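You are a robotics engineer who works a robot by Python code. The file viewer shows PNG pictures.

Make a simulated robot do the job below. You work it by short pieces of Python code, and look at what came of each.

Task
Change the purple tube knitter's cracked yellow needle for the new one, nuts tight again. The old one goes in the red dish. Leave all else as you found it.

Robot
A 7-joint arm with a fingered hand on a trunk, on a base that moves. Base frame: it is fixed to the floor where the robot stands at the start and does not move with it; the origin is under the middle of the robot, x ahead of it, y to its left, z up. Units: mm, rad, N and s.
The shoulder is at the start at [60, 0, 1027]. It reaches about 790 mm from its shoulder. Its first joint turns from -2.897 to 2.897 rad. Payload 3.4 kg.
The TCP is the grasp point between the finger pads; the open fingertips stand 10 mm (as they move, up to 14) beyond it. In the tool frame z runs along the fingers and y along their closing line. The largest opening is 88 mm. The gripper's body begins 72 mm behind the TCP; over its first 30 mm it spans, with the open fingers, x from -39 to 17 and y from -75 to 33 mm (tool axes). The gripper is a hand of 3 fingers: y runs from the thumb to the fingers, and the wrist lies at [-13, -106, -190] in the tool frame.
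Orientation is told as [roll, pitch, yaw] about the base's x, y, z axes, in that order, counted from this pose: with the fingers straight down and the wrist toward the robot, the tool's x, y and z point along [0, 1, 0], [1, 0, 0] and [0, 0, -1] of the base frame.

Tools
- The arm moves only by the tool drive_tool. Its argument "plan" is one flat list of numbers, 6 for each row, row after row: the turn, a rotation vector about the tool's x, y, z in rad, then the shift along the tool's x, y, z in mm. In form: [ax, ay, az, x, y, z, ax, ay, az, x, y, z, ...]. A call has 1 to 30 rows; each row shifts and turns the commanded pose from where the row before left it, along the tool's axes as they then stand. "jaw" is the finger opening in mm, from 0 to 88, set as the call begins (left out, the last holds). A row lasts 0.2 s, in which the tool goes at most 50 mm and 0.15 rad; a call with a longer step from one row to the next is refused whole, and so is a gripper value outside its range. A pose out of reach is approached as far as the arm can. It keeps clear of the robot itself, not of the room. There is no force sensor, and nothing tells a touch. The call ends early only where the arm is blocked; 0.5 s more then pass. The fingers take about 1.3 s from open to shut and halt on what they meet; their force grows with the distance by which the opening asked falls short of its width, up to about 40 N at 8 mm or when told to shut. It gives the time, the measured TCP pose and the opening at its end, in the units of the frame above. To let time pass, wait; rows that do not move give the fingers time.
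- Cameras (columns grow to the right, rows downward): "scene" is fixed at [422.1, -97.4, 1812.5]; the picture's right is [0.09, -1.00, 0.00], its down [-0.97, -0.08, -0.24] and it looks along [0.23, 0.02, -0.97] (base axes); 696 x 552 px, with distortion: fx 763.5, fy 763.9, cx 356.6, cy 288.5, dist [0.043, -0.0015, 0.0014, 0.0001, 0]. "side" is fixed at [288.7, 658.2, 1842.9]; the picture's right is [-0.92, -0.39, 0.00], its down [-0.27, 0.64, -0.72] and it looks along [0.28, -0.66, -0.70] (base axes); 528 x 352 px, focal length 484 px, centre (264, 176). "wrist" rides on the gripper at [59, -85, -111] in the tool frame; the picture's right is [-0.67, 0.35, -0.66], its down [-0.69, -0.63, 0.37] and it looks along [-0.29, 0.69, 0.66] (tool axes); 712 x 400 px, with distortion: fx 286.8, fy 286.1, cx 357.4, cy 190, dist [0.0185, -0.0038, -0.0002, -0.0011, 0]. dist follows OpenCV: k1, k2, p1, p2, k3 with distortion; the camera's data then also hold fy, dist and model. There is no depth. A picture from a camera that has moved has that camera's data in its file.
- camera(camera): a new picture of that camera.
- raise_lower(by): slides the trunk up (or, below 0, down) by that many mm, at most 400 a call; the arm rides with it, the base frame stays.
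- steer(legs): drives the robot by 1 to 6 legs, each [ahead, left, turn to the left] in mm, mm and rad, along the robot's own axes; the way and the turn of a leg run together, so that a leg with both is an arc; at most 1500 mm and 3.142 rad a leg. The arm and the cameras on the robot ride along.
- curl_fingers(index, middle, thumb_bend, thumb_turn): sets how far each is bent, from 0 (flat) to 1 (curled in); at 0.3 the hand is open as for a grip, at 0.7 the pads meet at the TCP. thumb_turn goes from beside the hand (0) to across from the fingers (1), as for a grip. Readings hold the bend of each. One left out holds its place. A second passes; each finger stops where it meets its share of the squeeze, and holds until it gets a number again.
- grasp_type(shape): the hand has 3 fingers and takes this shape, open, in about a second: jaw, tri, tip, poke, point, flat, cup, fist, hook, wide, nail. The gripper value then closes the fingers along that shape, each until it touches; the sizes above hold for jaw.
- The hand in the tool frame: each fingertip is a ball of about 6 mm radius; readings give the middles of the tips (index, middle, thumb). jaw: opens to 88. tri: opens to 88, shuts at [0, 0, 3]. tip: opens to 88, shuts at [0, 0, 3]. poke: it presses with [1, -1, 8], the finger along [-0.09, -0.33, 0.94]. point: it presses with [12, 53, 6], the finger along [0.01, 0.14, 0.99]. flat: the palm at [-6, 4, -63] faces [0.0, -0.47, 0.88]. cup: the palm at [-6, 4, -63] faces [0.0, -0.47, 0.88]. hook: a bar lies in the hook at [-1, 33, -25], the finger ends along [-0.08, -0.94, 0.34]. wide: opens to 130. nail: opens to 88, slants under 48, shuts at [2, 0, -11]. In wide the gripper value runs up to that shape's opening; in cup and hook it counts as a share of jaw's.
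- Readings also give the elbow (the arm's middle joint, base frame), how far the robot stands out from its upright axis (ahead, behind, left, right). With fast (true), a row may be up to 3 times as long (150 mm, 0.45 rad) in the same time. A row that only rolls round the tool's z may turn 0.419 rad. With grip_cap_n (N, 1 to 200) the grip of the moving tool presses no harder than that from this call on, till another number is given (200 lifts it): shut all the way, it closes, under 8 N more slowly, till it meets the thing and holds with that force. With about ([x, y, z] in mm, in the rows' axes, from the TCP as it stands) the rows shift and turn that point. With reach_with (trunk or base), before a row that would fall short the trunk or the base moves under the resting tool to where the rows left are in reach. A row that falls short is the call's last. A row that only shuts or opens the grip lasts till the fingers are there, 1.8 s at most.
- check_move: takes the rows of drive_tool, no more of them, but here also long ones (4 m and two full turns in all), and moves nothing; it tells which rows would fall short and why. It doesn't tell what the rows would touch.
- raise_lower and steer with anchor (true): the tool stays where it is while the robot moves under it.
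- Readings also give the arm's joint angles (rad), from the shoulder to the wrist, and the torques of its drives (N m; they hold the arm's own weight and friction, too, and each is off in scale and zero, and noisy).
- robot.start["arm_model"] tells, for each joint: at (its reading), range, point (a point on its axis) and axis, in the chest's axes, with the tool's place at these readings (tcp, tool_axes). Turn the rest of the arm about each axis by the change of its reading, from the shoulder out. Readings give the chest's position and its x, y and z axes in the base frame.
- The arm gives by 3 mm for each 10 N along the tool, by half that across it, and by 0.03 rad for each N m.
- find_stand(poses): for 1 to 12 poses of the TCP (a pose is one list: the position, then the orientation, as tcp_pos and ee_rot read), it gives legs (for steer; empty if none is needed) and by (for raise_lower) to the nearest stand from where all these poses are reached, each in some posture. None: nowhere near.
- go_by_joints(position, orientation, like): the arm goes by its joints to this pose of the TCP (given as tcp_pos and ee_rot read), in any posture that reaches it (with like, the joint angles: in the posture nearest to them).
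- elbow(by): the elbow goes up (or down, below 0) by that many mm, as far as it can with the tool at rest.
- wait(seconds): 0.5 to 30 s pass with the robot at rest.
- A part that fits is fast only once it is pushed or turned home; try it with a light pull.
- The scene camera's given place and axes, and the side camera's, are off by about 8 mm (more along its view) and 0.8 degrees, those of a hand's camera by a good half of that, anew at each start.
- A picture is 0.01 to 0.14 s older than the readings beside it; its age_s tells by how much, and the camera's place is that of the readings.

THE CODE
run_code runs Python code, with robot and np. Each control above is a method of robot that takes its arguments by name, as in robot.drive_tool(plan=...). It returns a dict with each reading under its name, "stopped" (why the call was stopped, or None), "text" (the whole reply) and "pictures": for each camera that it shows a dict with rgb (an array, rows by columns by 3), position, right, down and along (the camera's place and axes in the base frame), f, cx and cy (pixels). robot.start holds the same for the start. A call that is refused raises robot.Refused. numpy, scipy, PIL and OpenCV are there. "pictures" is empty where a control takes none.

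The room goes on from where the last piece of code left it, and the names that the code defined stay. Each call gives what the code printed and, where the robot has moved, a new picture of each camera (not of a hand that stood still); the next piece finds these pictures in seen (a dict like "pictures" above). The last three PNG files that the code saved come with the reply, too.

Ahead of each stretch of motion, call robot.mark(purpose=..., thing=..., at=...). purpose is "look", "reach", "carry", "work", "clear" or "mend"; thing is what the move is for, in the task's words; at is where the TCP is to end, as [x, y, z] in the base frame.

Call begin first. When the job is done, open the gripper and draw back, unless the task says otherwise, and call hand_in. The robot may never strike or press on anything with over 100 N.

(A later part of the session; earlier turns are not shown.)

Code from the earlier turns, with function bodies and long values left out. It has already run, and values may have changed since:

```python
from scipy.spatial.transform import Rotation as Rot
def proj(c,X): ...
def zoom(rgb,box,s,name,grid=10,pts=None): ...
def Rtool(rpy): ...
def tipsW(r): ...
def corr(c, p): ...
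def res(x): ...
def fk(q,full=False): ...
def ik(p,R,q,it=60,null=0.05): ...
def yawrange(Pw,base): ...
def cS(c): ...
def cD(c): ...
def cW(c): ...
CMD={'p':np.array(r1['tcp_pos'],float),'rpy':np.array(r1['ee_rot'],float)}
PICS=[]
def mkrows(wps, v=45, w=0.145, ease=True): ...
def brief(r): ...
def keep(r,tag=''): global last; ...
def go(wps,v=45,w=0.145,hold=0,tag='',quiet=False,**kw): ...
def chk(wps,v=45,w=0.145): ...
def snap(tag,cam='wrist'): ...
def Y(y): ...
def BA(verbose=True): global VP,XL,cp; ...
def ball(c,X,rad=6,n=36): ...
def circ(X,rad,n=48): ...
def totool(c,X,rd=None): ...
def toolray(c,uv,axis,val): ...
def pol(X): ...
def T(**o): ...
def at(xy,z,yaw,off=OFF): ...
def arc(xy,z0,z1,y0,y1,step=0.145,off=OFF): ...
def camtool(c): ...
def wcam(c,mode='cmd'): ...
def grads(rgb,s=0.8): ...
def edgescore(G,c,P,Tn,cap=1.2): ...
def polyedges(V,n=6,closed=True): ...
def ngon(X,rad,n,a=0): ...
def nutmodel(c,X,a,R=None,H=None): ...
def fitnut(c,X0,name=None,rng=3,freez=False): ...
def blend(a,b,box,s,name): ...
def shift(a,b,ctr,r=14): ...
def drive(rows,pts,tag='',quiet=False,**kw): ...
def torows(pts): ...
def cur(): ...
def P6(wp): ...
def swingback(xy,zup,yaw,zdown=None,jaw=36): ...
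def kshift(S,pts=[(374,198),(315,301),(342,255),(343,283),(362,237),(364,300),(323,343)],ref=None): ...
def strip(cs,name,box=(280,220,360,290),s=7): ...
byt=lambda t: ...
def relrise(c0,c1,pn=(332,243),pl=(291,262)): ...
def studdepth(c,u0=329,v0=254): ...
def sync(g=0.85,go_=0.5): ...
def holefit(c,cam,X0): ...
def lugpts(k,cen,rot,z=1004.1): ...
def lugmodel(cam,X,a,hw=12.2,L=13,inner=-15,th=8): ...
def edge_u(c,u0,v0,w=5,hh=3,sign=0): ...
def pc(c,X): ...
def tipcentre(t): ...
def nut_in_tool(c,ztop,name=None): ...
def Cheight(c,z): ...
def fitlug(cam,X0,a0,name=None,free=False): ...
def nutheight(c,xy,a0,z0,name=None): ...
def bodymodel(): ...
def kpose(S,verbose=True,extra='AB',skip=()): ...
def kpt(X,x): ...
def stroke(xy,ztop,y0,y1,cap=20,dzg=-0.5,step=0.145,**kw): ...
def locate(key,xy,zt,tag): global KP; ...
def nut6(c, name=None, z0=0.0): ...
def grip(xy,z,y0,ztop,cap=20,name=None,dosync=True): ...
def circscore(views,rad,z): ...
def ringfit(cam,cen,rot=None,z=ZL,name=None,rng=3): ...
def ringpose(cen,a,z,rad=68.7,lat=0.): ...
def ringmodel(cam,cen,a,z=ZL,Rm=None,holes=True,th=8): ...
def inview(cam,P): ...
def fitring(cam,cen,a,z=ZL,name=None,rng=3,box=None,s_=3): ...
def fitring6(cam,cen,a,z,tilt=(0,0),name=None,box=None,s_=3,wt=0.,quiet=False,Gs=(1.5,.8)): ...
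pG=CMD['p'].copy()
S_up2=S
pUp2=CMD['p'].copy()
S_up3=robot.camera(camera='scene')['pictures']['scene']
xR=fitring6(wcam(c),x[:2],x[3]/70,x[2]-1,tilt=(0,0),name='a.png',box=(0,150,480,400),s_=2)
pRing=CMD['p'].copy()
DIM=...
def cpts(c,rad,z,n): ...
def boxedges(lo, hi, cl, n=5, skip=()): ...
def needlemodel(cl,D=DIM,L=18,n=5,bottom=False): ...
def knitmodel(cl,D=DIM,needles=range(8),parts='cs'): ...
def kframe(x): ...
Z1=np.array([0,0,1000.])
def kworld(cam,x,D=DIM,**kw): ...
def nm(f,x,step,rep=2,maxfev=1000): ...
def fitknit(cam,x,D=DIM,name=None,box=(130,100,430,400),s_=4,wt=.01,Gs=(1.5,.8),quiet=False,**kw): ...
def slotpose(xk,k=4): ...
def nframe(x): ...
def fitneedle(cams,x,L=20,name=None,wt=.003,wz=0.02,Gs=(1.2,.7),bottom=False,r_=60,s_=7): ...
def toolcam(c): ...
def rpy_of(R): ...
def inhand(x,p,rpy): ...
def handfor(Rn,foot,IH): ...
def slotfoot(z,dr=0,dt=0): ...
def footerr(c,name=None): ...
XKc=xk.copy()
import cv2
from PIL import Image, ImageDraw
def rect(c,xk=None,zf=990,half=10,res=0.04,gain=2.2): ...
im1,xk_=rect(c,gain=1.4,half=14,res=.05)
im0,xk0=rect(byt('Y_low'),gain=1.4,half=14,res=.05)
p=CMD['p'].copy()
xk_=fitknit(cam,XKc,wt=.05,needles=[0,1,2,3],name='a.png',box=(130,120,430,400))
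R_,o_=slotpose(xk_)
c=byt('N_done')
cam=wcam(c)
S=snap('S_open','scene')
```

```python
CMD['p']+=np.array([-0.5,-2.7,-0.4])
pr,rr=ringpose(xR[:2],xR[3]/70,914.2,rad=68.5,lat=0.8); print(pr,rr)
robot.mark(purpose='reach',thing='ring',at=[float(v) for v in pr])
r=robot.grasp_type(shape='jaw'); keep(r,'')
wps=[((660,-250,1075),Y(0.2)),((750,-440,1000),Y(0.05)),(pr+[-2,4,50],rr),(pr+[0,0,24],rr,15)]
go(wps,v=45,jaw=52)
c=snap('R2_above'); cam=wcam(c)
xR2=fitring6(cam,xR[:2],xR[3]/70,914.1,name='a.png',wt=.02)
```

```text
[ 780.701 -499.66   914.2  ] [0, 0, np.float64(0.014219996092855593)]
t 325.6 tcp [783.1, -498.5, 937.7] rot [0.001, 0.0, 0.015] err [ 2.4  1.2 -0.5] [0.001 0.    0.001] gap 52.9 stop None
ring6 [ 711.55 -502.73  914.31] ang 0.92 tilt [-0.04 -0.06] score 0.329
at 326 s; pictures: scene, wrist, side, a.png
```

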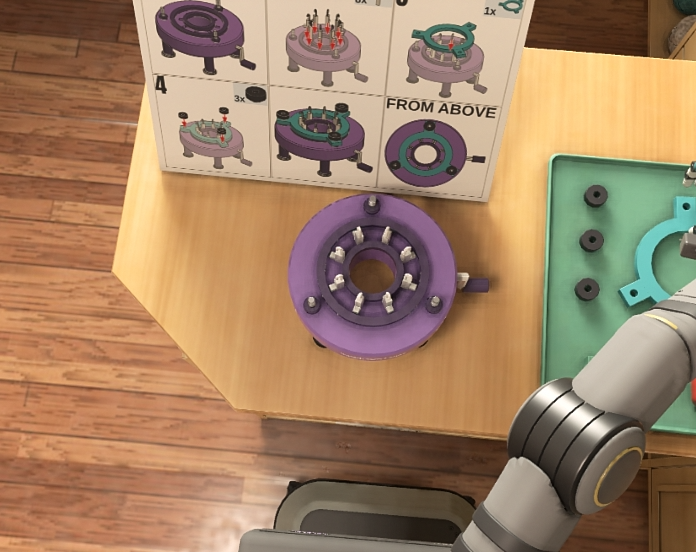

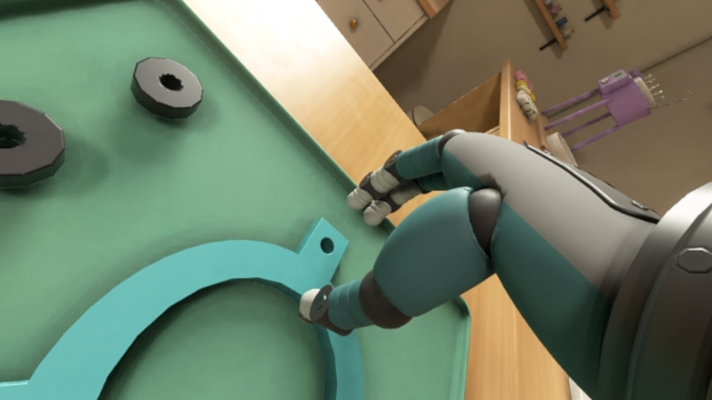

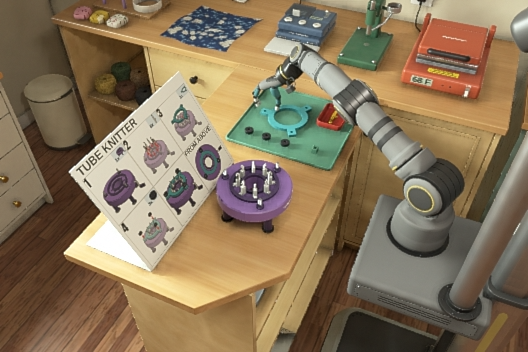

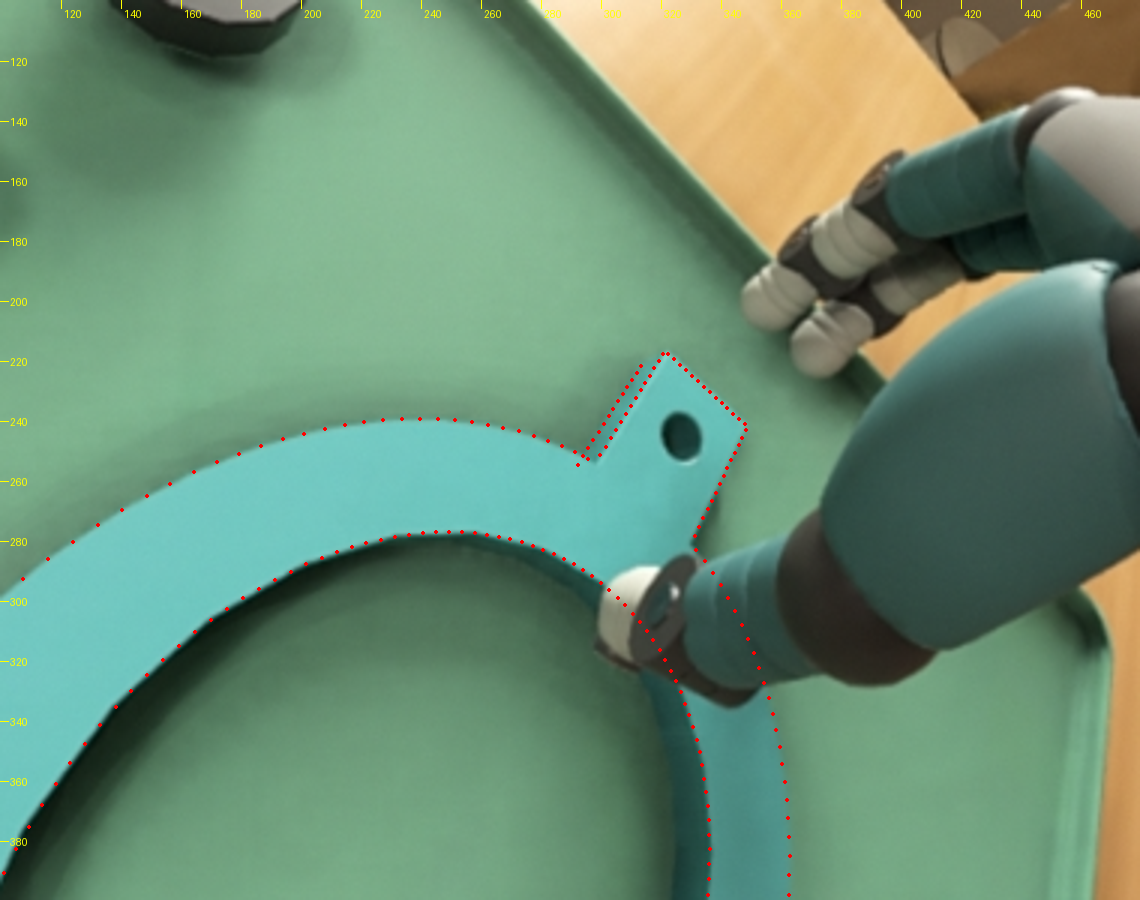

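```python
S_open=snap('S_open2','scene')
pr,rr=ringpose(xR2[:2],xR2[3]/70,xR2[2]+0.4,rad=68.5,lat=0.8); print(pr,rr)
go([(pr+[0,0,10],rr,10),(pr,rr,5)])
c=snap('R2_low'); xR3=fitring6(wcam(c),xR2[:2],xR2[3]/70,xR2[2],name='a.png',wt=.02)
print(tipsW(last))
c0=byt('R_low'); print(fitring6(wcam(c0),(652.9,-113.5),0.085,1005,wt=.02), c0['cmd'])
def ringIH(x,cmd):
    Rh=Rtool(cmd[1]); Rr=Rot.from_rotvec([x[4]/70,x[5]/70,0]).as_matrix()@Rot.from_rotvec([0,0,x[3]/70]).as_matrix()
    return Rh.T@Rr,Rh.T@(x[:3]-cmd[0])
print(ringIH(xR3,c['cmd'])[1])
```

```text
[ 780.026 -500.83   914.713] [0, 0, np.float64(0.016095738337049203)]
t 326.9 tcp [780.2, -498.8, 915.7] rot [0.0, 0.0, 0.015] err [0.2 2.  1. ] [ 0.     0.    -0.001] gap 52.9 stop None
ring6 [ 712.55 -503.82  914.13] ang 1.06 tilt [-0.08 -0.  ] score 0.313
[[ 810.808 -492.44   912.5  ]
 [ 811.928 -507.125  912.1  ]
 [ 747.113 -499.896  912.1  ]]
ring6 [ 655.03 -113.89 1003.73] ang 5.2 tilt [-0.11 -0.06] score 0.287
[ 655.033 -113.893 1003.729    6.359   -0.132   -0.07 ] (array([ 722.17 , -107.133, 1004.8  ]), array([0.   , 0.   , 0.087]))
[ -1.901 -67.512   0.58 ]
at 327 s; pictures: scene, wrist, side, a.png
```

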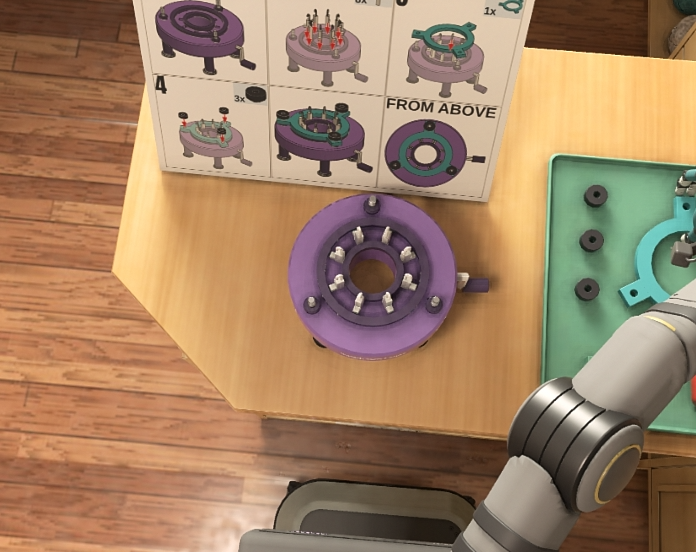

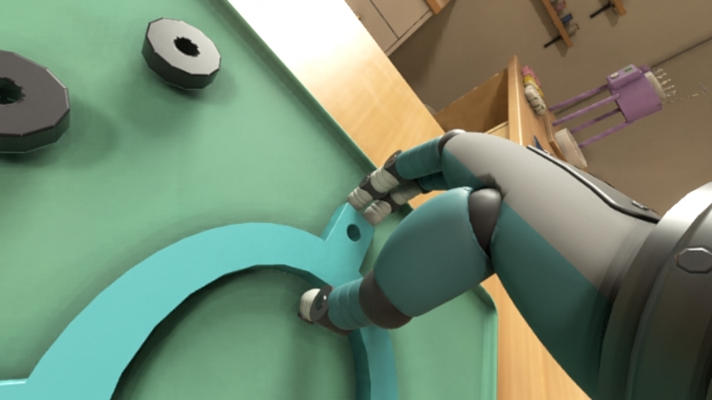

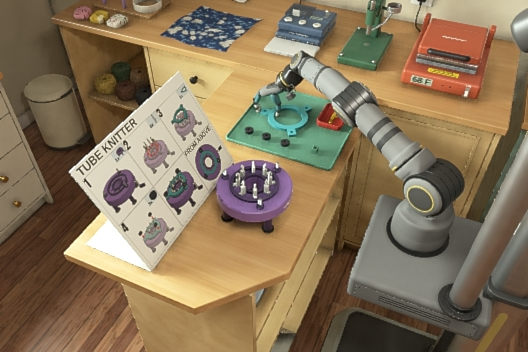

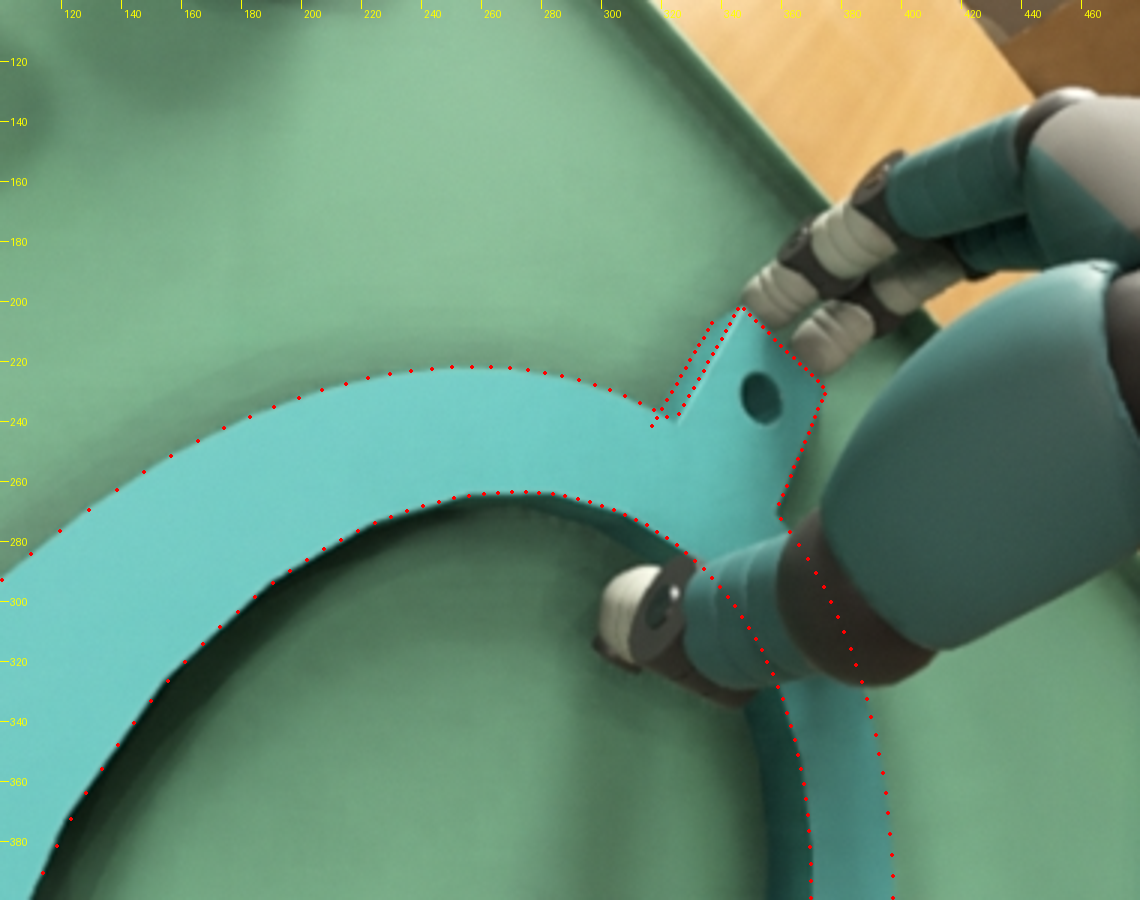

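```python
go([],hold=1,jaw=0,grip_cap_n=18)
robot.mark(purpose='carry',thing='ring',at=[721,-107,1005])
p=CMD['p'].copy()
go([(p+[0,0,8],CMD['rpy'],4),(p+[0,0,35],CMD['rpy'],14)])
c=snap('R2_up'); cam=wcam(c)
xR4=fitring6(cam,xR3[:2],xR3[3]/70,xR3[2]+35,name='a.png',box=(0,150,420,400))
RIH=ringIH(xR4,c['cmd']); print(RIH[1])
for t in ['R_up1','R_up2','R_up3']:
    c0=byt(t); x0=fitring6(wcam(c0),(655,-113.9),0.09,c0['cmd'][0][2]-1); print(t,ringIH(x0,c0['cmd'])[1])
zoom(byt('R_up3')['rgb'],(0,150,420,400),3,'b.png',grid=20)
```

```text
t 327.7 tcp [780.5, -498.8, 915.9] rot [0.0, -0.002, 0.015] err [0.5 2.  1.2] [ 0.    -0.002 -0.001] gap 42.6 stop None
t 329.0 tcp [779.9, -497.8, 950.6] rot [0.0, 0.0, 0.015] err [-0.1  3.   0.9] [ 0.     0.    -0.001] gap 36.2 stop None
ring6 [ 710.79 -503.05  948.93] ang 0.5 tilt [-1.96 -0.2 ] score 0.244
[ -1.102 -69.263   0.778]
ring6 [ 653.21 -113.48 1010.07] ang 4.65 tilt [-1.69 -0.22] score 0.3
R_up1 [ -0.313 -69.25    0.734]
ring6 [ 653.48 -113.78 1024.84] ang 4.7 tilt [-1.05 -0.2 ] score 0.301
R_up2 [ -0.633 -69.003   0.964]
ring6 [ 653.18 -114.19 1045.5 ] ang 5.47 tilt [-0.48 -0.11] score 0.289
R_up3 [ -1.012 -69.346   0.3  ]
at 329 s; pictures: scene, wrist, side, a.png, b.png
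```

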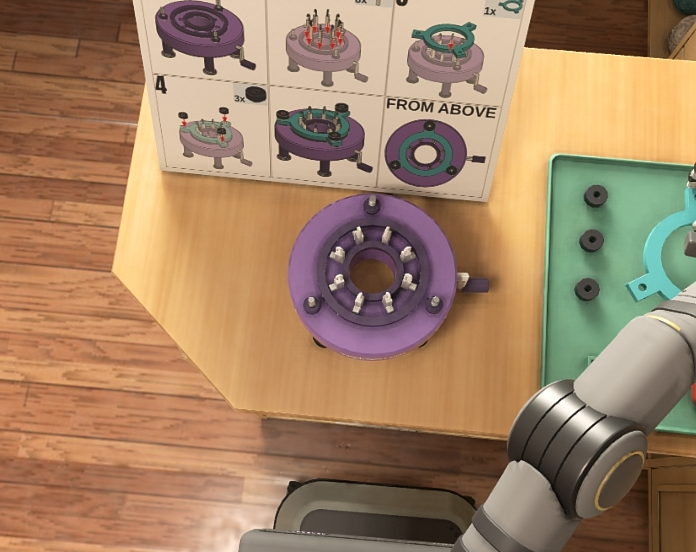

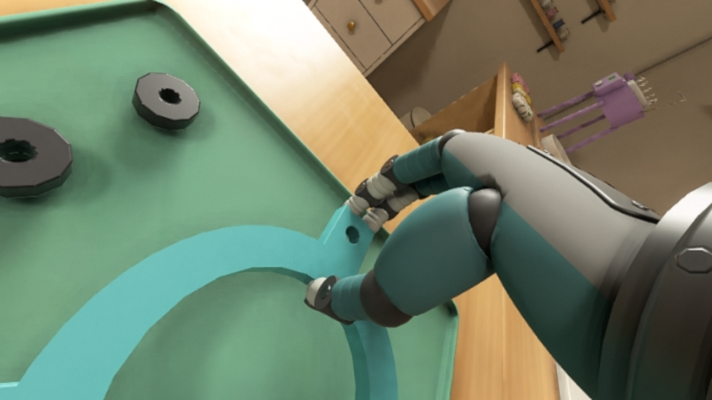

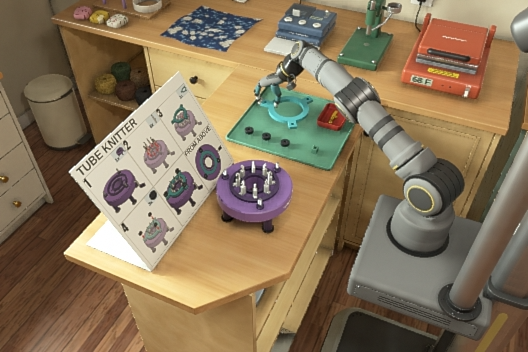

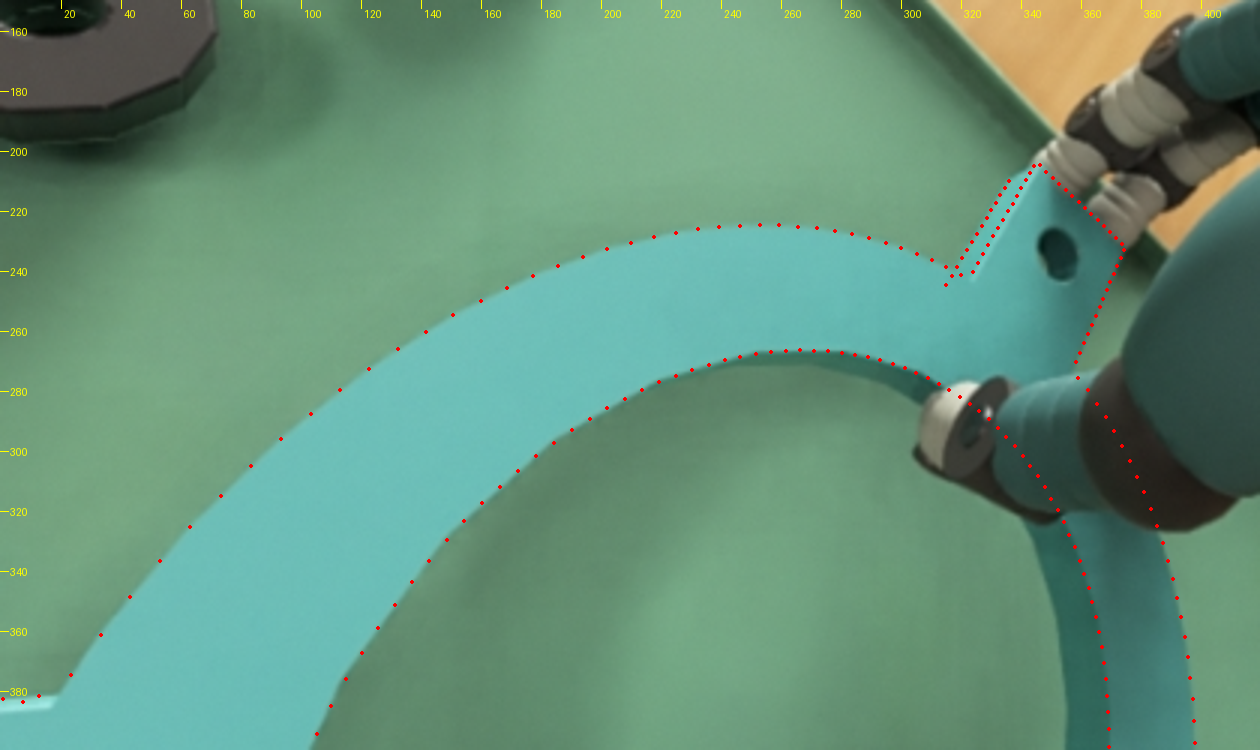

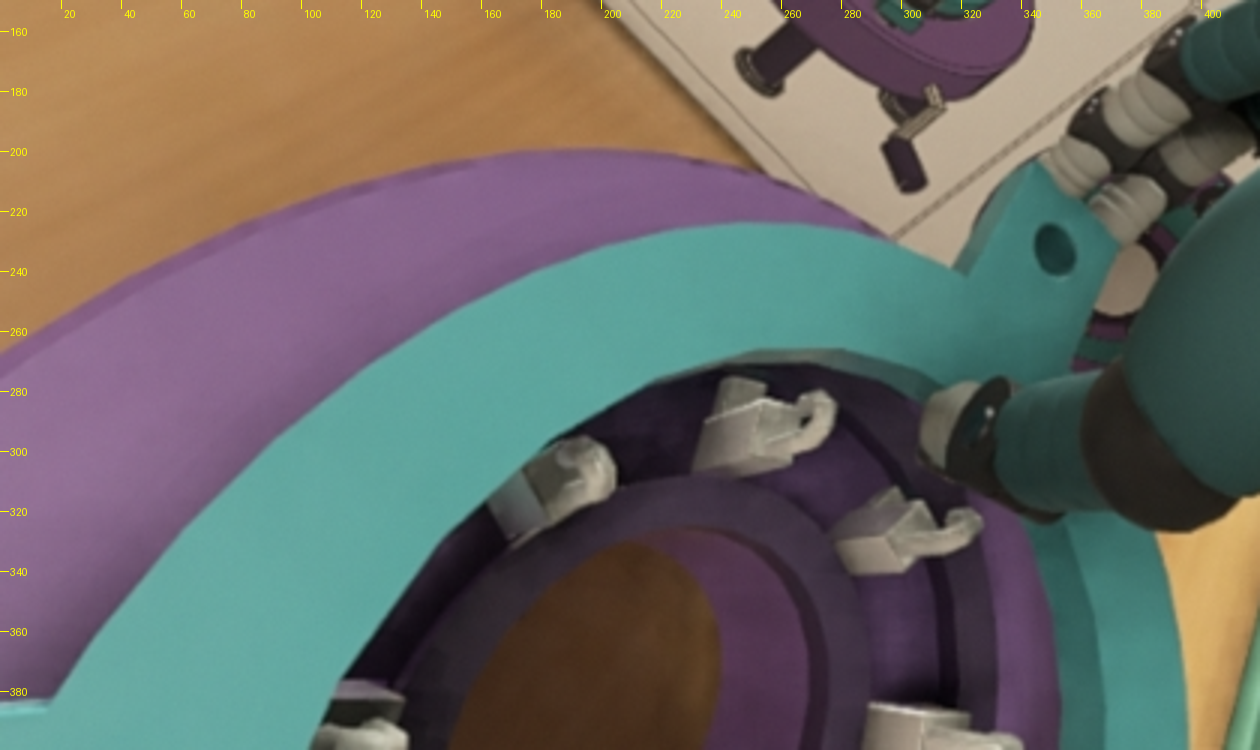

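```python
def handring(cen,a,z,RIH):
    Rr=Rot.from_rotvec([0,0,a]).as_matrix(); Rh=Rr@RIH[0].T
    return np.r_[cen[0],cen[1],z]-Rh@RIH[1], rpy_of(Rh)
pk,rk=handring((653.0,-114.2),np.radians(4.85),1049,RIH); print(pk,rk)
rk=np.array(rk); rk[0]*=0.6
wps=[((775,-475,1010),[0.005,0,0.03],32),((755,-380,1058),[0.01,0,0.05],38),((730,-190,1064),rk,38),(pk+[1,-15,11],rk,24),(pk,rk,8)]
go(wps,hold=1)
c=snap('R2_over'); cam=wcam(c); S=snap('S2_over','scene')
xR5=fitring6(cam,(653,-114.2),np.radians(4.85),1049,name='a.png',box=(0,150,420,400))
RIH=ringIH(xR5,c['cmd']); print(RIH[1])
Image.fromarray(np.hstack([cv2.resize(s_['rgb'][170:370,280:480],None,fx=4,fy=4,interpolation=cv2.INTER_CUBIC) for s_ in (S_up3,S)])).save('b.png')
```

```text
[ 721.873 -106.765 1049.617] [0.034 0.003 0.092]
t 333.4 tcp [721.2, -106.0, 1051.1] rot [0.018, 0.0, 0.095] err [-0.7  0.8  1.5] [-0.003 -0.003  0.003] gap 35.8 stop None
ring6 [ 653.23 -115.54 1049.24] ang 5.58 tilt [-0.77  0.17] score 0.299
[ -2.437 -69.162   0.526]
at 333 s; pictures: scene, wrist, side, a.png, b.png
```

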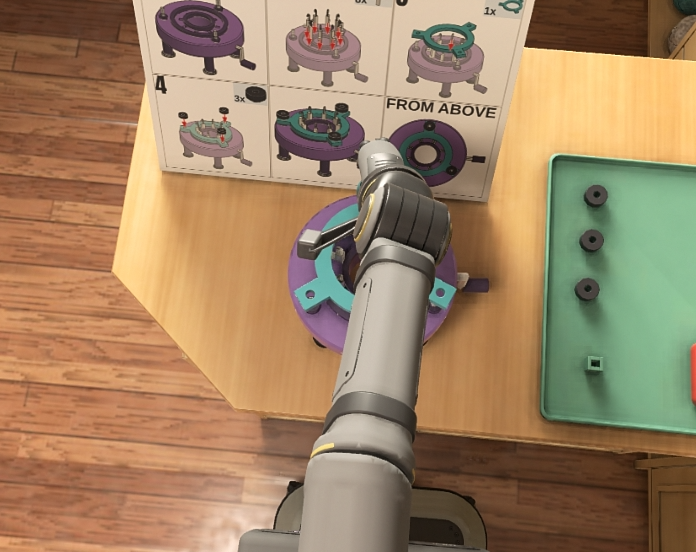

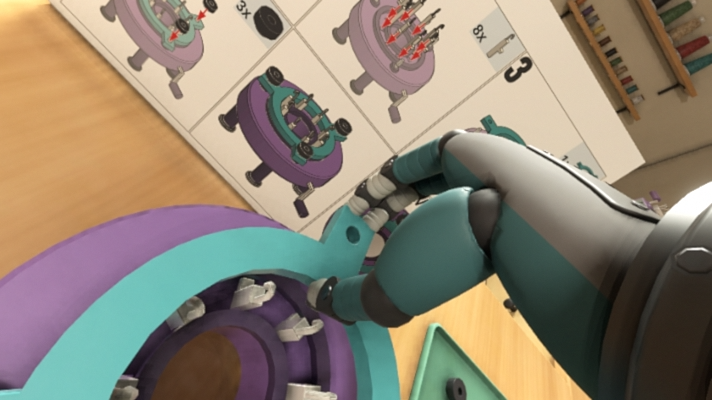

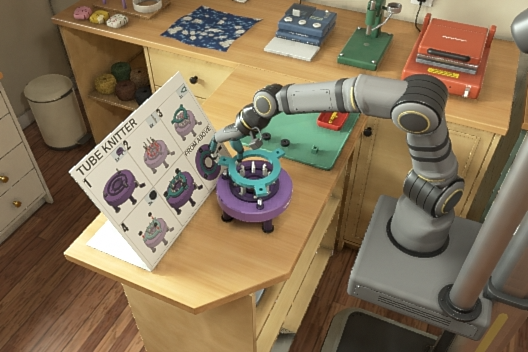

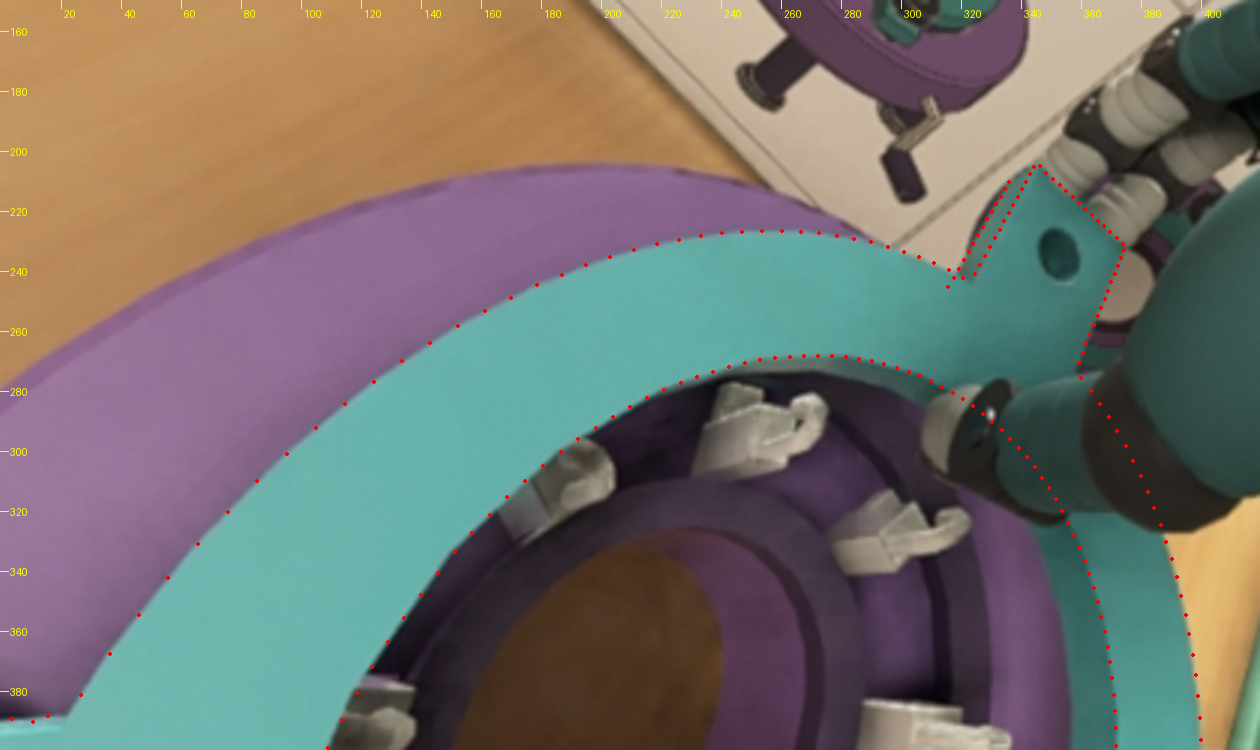

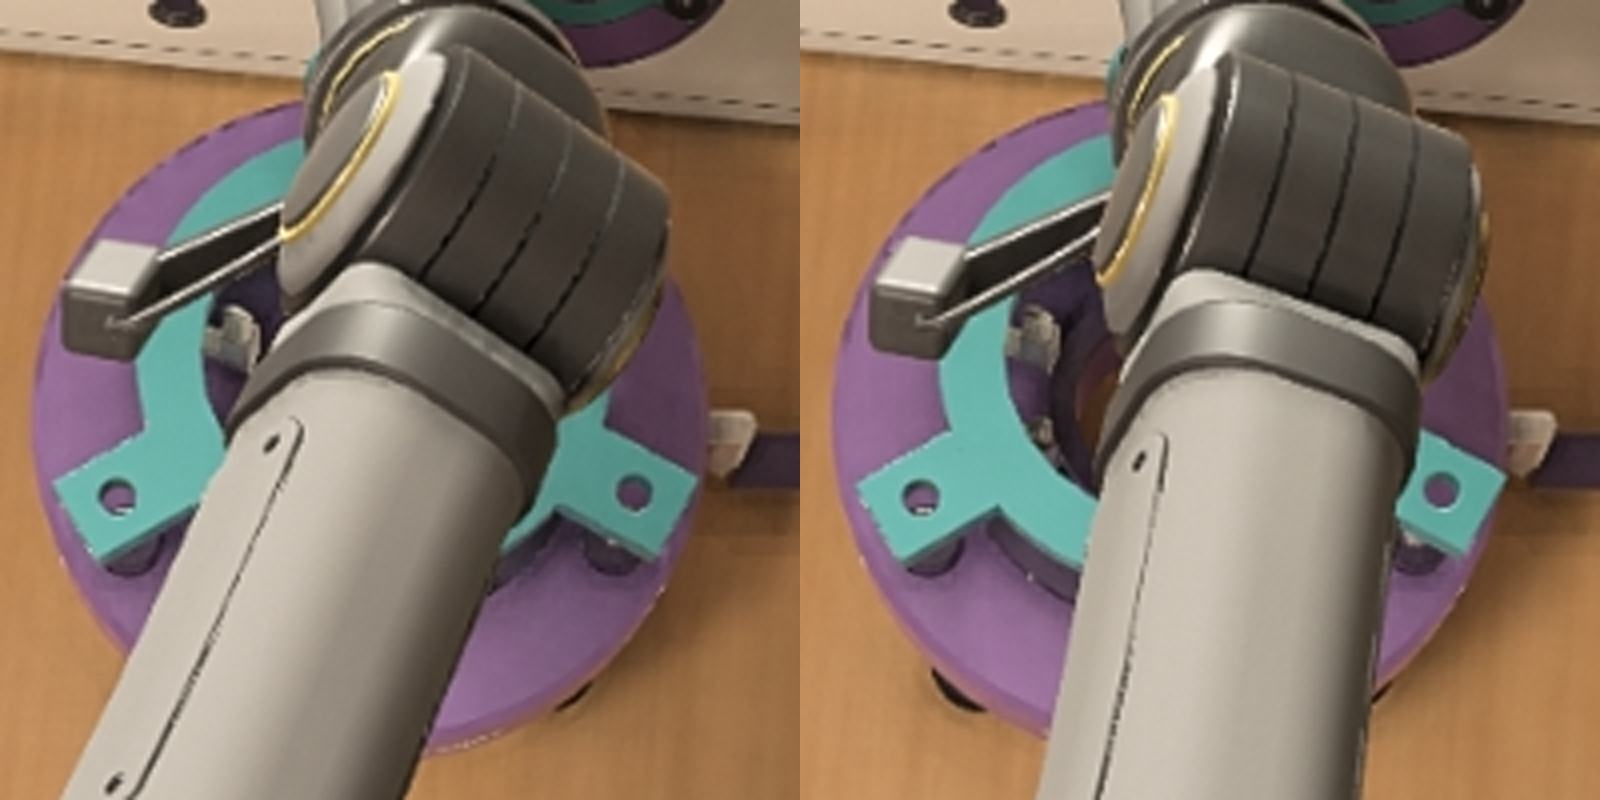

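```python
def tealmask(rgb,d=5):
    f=rgb.astype(int); m=((f[...,1]-f[...,0]>22)&(f[...,2]-f[...,0]>15)).astype(np.uint8)
    return cv2.dilate(m,np.ones((d,d),np.uint8))>0
def fitknitM(cam,x,needles=(0,1,2,6,7),parts='cs',name=None,box=(0,150,420,400),s_=3,wt=.1,Gs=(1.5,.8),excl=None,wz=0,z0=0):
    x=np.array(x,float); M=tealmask(cam['rgb'])
    if excl is not None: M=M|excl
    for sg in Gs:
        G=grads(cam['rgb'],sg); R,o=kframe(x); P0,T0=knitmodel(R.T@(cam['position']-o)+Z1,DIM,needles=needles,parts=parts); P0=P0-Z1
        uv=proj(cam,P0@R.T+o); h,w=M.shape; ok=(uv[:,0]>2)&(uv[:,0]<w-3)&(uv[:,1]>2)&(uv[:,1]<h-3)
        iu=np.clip(uv.round().astype(int),0,[w-1,h-1]); ok&=~M[iu[:,1],iu[:,0]]
        P0,T0=P0[ok],T0[ok]
        def f(x):
            R,o=kframe(x); return -edgescore(G,cam,P0@R.T+o,T0@R.T,cap=.6*.8/sg)+wt*(x[4]**2+x[5]**2)+wz*(x[2]-z0)**2
        x,sc=nm(f,x,sg)
    R,o=kframe(x)
    if name: zoom(cam['rgb'],box,s_,name,grid=20,pts=proj(cam,P0@R.T+o))
    print('knit',x[:3].round(2),'ang',round(np.degrees(x[3]/70),2),'tilt',np.degrees(x[4:]/70).round(2),'score',round(sc,3),len(P0)); return x
x0=np.array([653,-114,0,np.radians(4.85)*70,0,0])
xkw=fitknitM(wcam(byt('R2_over')),x0,name='a.png')
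for t in ['R_up1','R_up2','R_up3']:
    c0=byt(t); print(t); fitknitM(wcam(c0),x0); fitring6(wcam(c0),(653.3,-113.9),0.085,c0['cmd'][0][2]-1)
# scene camera
xks=fitknitM(cS(S_open),x0,needles=range(8),name='b.png',box=(290,185,460,355),s_=6,wt=1,wz=1,Gs=(1,.6))
def ringS(S,z,cen=(653,-114),a=0.085,name=None,tilt=(0,0)):
    cam=cS(S); x=np.r_[cen,a*70]; Rm=Rot.from_rotvec([tilt[0],tilt[1],0]).as_matrix()
    f_=S['rgb'].astype(int); m=((f_[...,1]-f_[...,0]>22)&(f_[...,2]-f_[...,0]>15)).astype(np.uint8)
    near=cv2.dilate(m,np.ones((3,3),np.uint8))>0
    def model(x):
        P,T_=ringmodel(cam,x[:2],x[2]/70,z,Rm)
        for k in range(3):
            b=x[2]/70+k*2*np.pi/3; Pc,Tc=cpts(78*np.array([np.cos(b),np.sin(b)]),5,0,16); P=np.vstack([P,Pc@Rm.T+np.r_[x[:2],z]]); T_=np.vstack([T_,Tc])
        return P,T_
    for sg in (1,.6):
        G=grads(cam['rgb'],sg); iu=proj(cam,model(x)[0]).round().astype(int); ok=near[iu[:,1],iu[:,0]]
        def f(x):
            P,T_=model(x); 
            return -edgescore(G,cam,P[ok],T_[ok],cap=1.2*.8/sg) if len(P)==len(ok) else 0
        x,sc=nm(f,x,sg)
    if name: zoom(cam['rgb'],(290,185,470,355),6,name,grid=20,pts=proj(cam,model(x)[0][ok]))
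    print('ringS',x[:2].round(2),'ang',round(np.degrees(x[2]/70),2),'score',round(sc,3),ok.sum()); return x
ringS(byt('S2_over'),1049.2,name='c.png',tilt=(-.013,0)); ringS(S_up3,1045.5); ringS(S_up2,1024.9,tilt=(-.018,0))
```

```text
knit [ 653.79 -114.39   -0.77] ang 5.1 tilt [-0.01  0.  ] score 0.788 309
R_up1
knit [ 652.07 -113.02    1.78] ang 4.89 tilt [-0.02 -0.01] score 0.742 273
ring6 [ 653.21 -113.48 1010.08] ang 4.65 tilt [-1.7  -0.21] score 0.3
R_up2
knit [ 651.89 -113.49    1.96] ang 5.51 tilt [-0.01 -0.  ] score 0.774 288
ring6 [ 653.47 -113.78 1024.91] ang 4.71 tilt [-0.96 -0.15] score 0.301
R_up3
knit [ 653.08 -114.12    1.45] ang 4.94 tilt [0.02 0.01] score 0.804 304
ring6 [ 653.29 -114.09 1044.99] ang 5.39 tilt [-0.92 -0.43] score 0.289
knit [ 652.62 -113.21    0.  ] ang 5.24 tilt [-0.  0.] score 0.839 972
ringS [ 651.87 -113.61] ang 5.19 score 0.793 232
ringS [ 652.35 -112.78] ang 4.91 score 0.782 207
ringS [ 653.29 -112.99] ang 4.42 score 0.825 218
at 333 s; pictures: a.png, b.png, c.png
```

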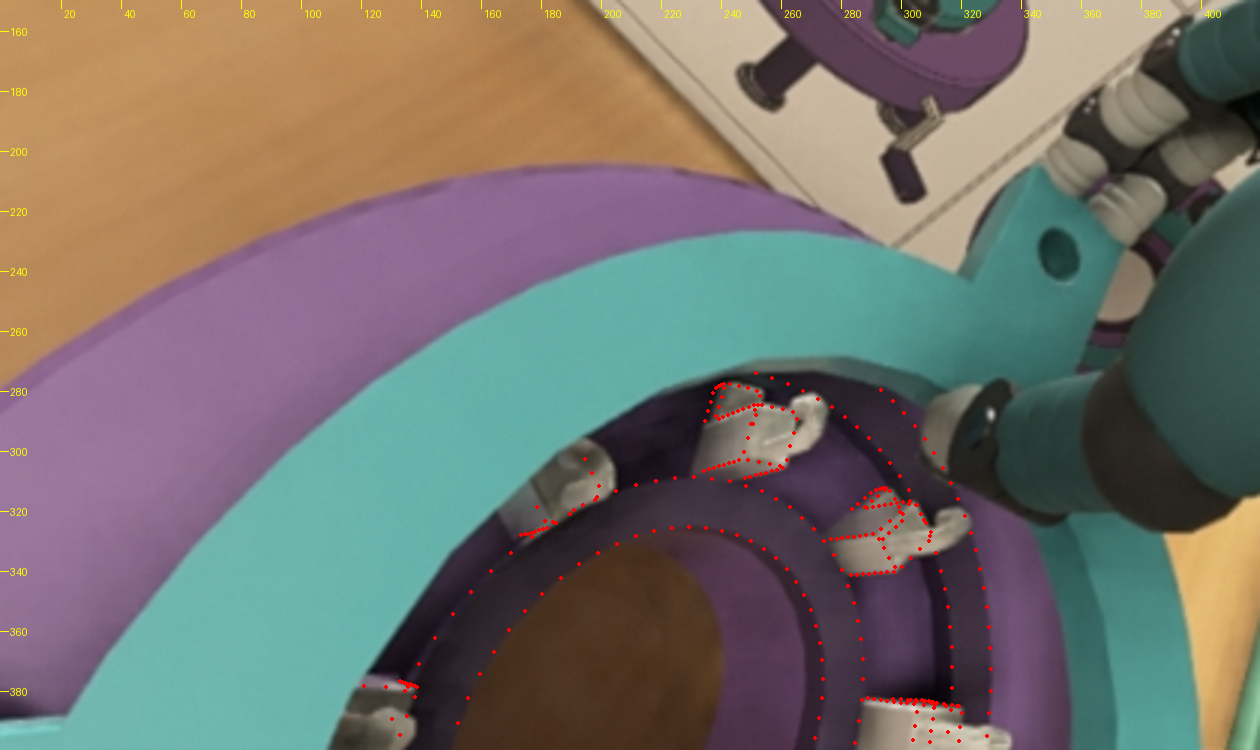

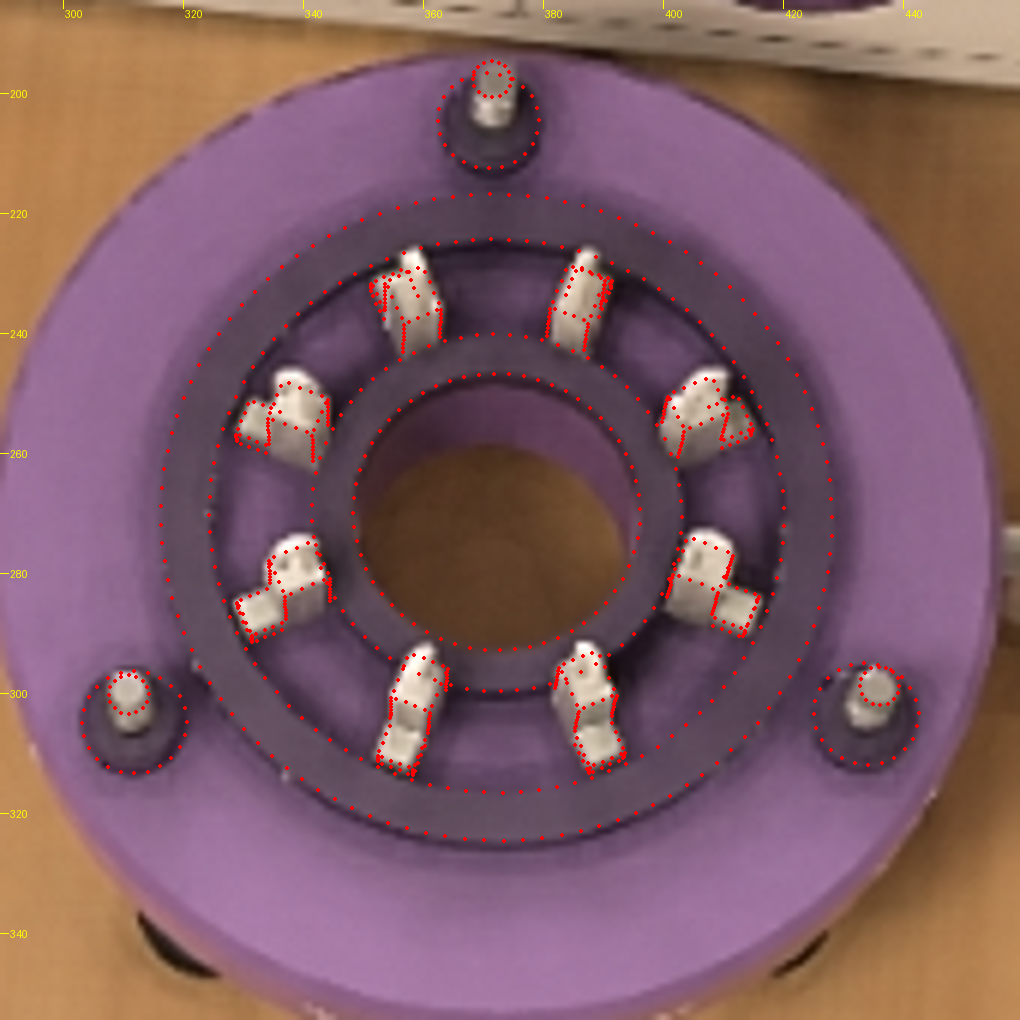

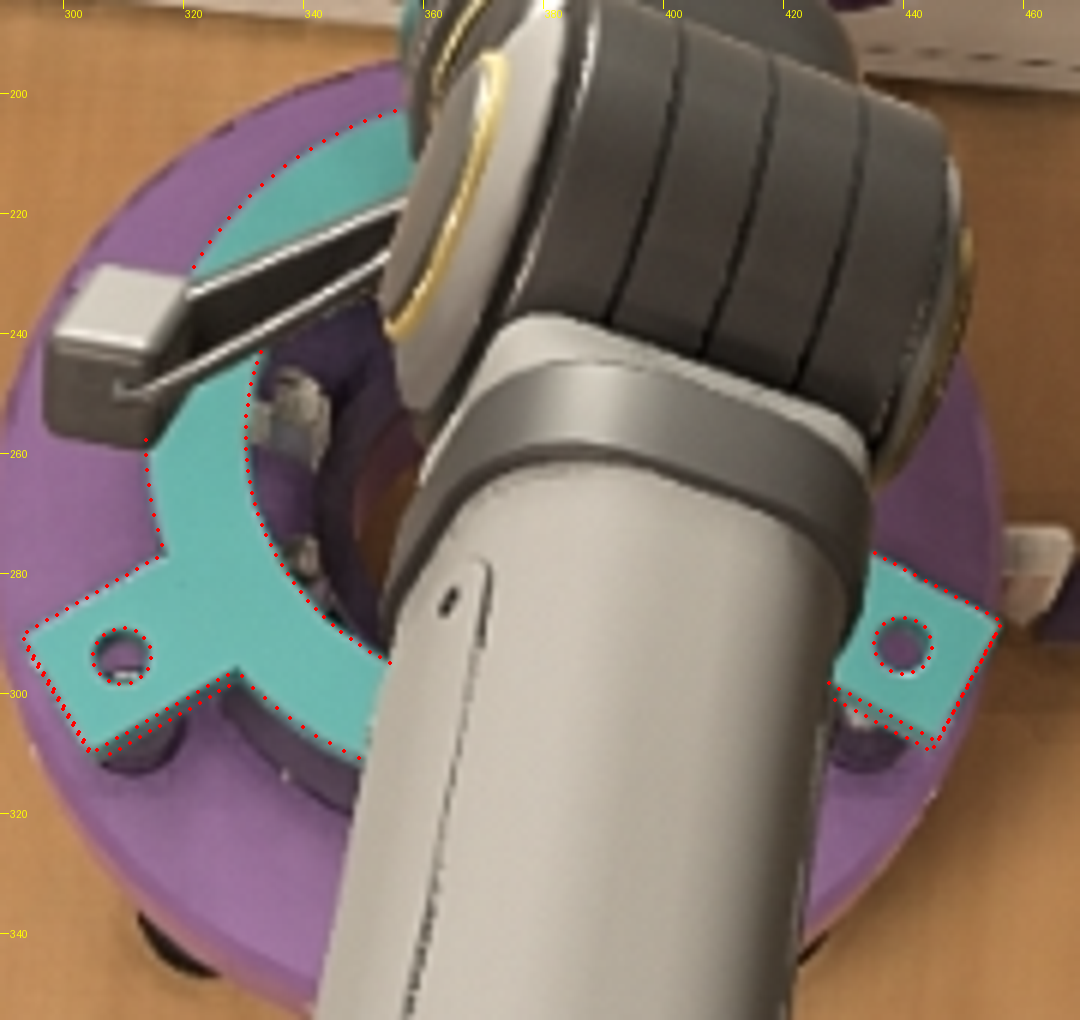

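```python
p=CMD['p']+[0.7,0.6,0]; rp=CMD['rpy']+[0.008,0,-0.002]
go([(p+[0,0,-6],rp,4),(p+[0,0,-21.5],rp,4)],hold=1)
def ringerr(tag,z,name=True):
    c=snap(tag); cam=wcam(c); S=snap('S'+tag,'scene')
    xr=fitring6(cam,(653.5,-114.3),np.radians(5.2),z); xk=fitknitM(cam,x0)
    print('wrist ring-knit',(xr[:3]-xk[:3]).round(2),round(np.degrees((xr[3]-xk[3])/70),2))
    xs=ringS(S,xr[2]-xk[2],name='c.png' if name else None,tilt=xr[4:]/70)
    print('scene ring-knit',(xs[:2]-xks[:2]).round(2),round(np.degrees((xs[2]-xks[3])/70),2))
    return xr,xk,xs
xr,xk_,xs=ringerr('R2_mid',1027.7)
Image.fromarray(np.vstack([np.hstack([cv2.resize(s_['rgb'][275:320,a:a+45],None,fx=12,fy=12,interpolation=cv2.INTER_CUBIC) for a in (287,415)]) for s_ in (S_up2,byt('SR2_mid'))])).save('b.png')
zoom(byt('R2_mid')['rgb'],(220,170,420,370),5,'a.png',grid=20)
```

```text
t 335.0 tcp [723.1, -105.0, 1028.1] rot [0.027, -0.002, 0.09] err [ 0.5  1.2 -0. ] [-0.002 -0.005 -0.   ] gap 35.8 stop None
ring6 [ 653.89 -114.83 1027.73] ang 5.42 tilt [-0.33  0.18] score 0.307
knit [ 653.08 -114.82    0.79] ang 5.18 tilt [ 0.06 -0.02] score 0.783 288
wrist ring-knit [   0.81   -0.01 1026.95] 0.24
ringS [ 653.   -112.46] ang 5.2 score 0.832 225
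scene ring-knit [0.39 0.74] -0.04
at 335 s; pictures: scene, wrist, side, c.png, b.png, a.png
```

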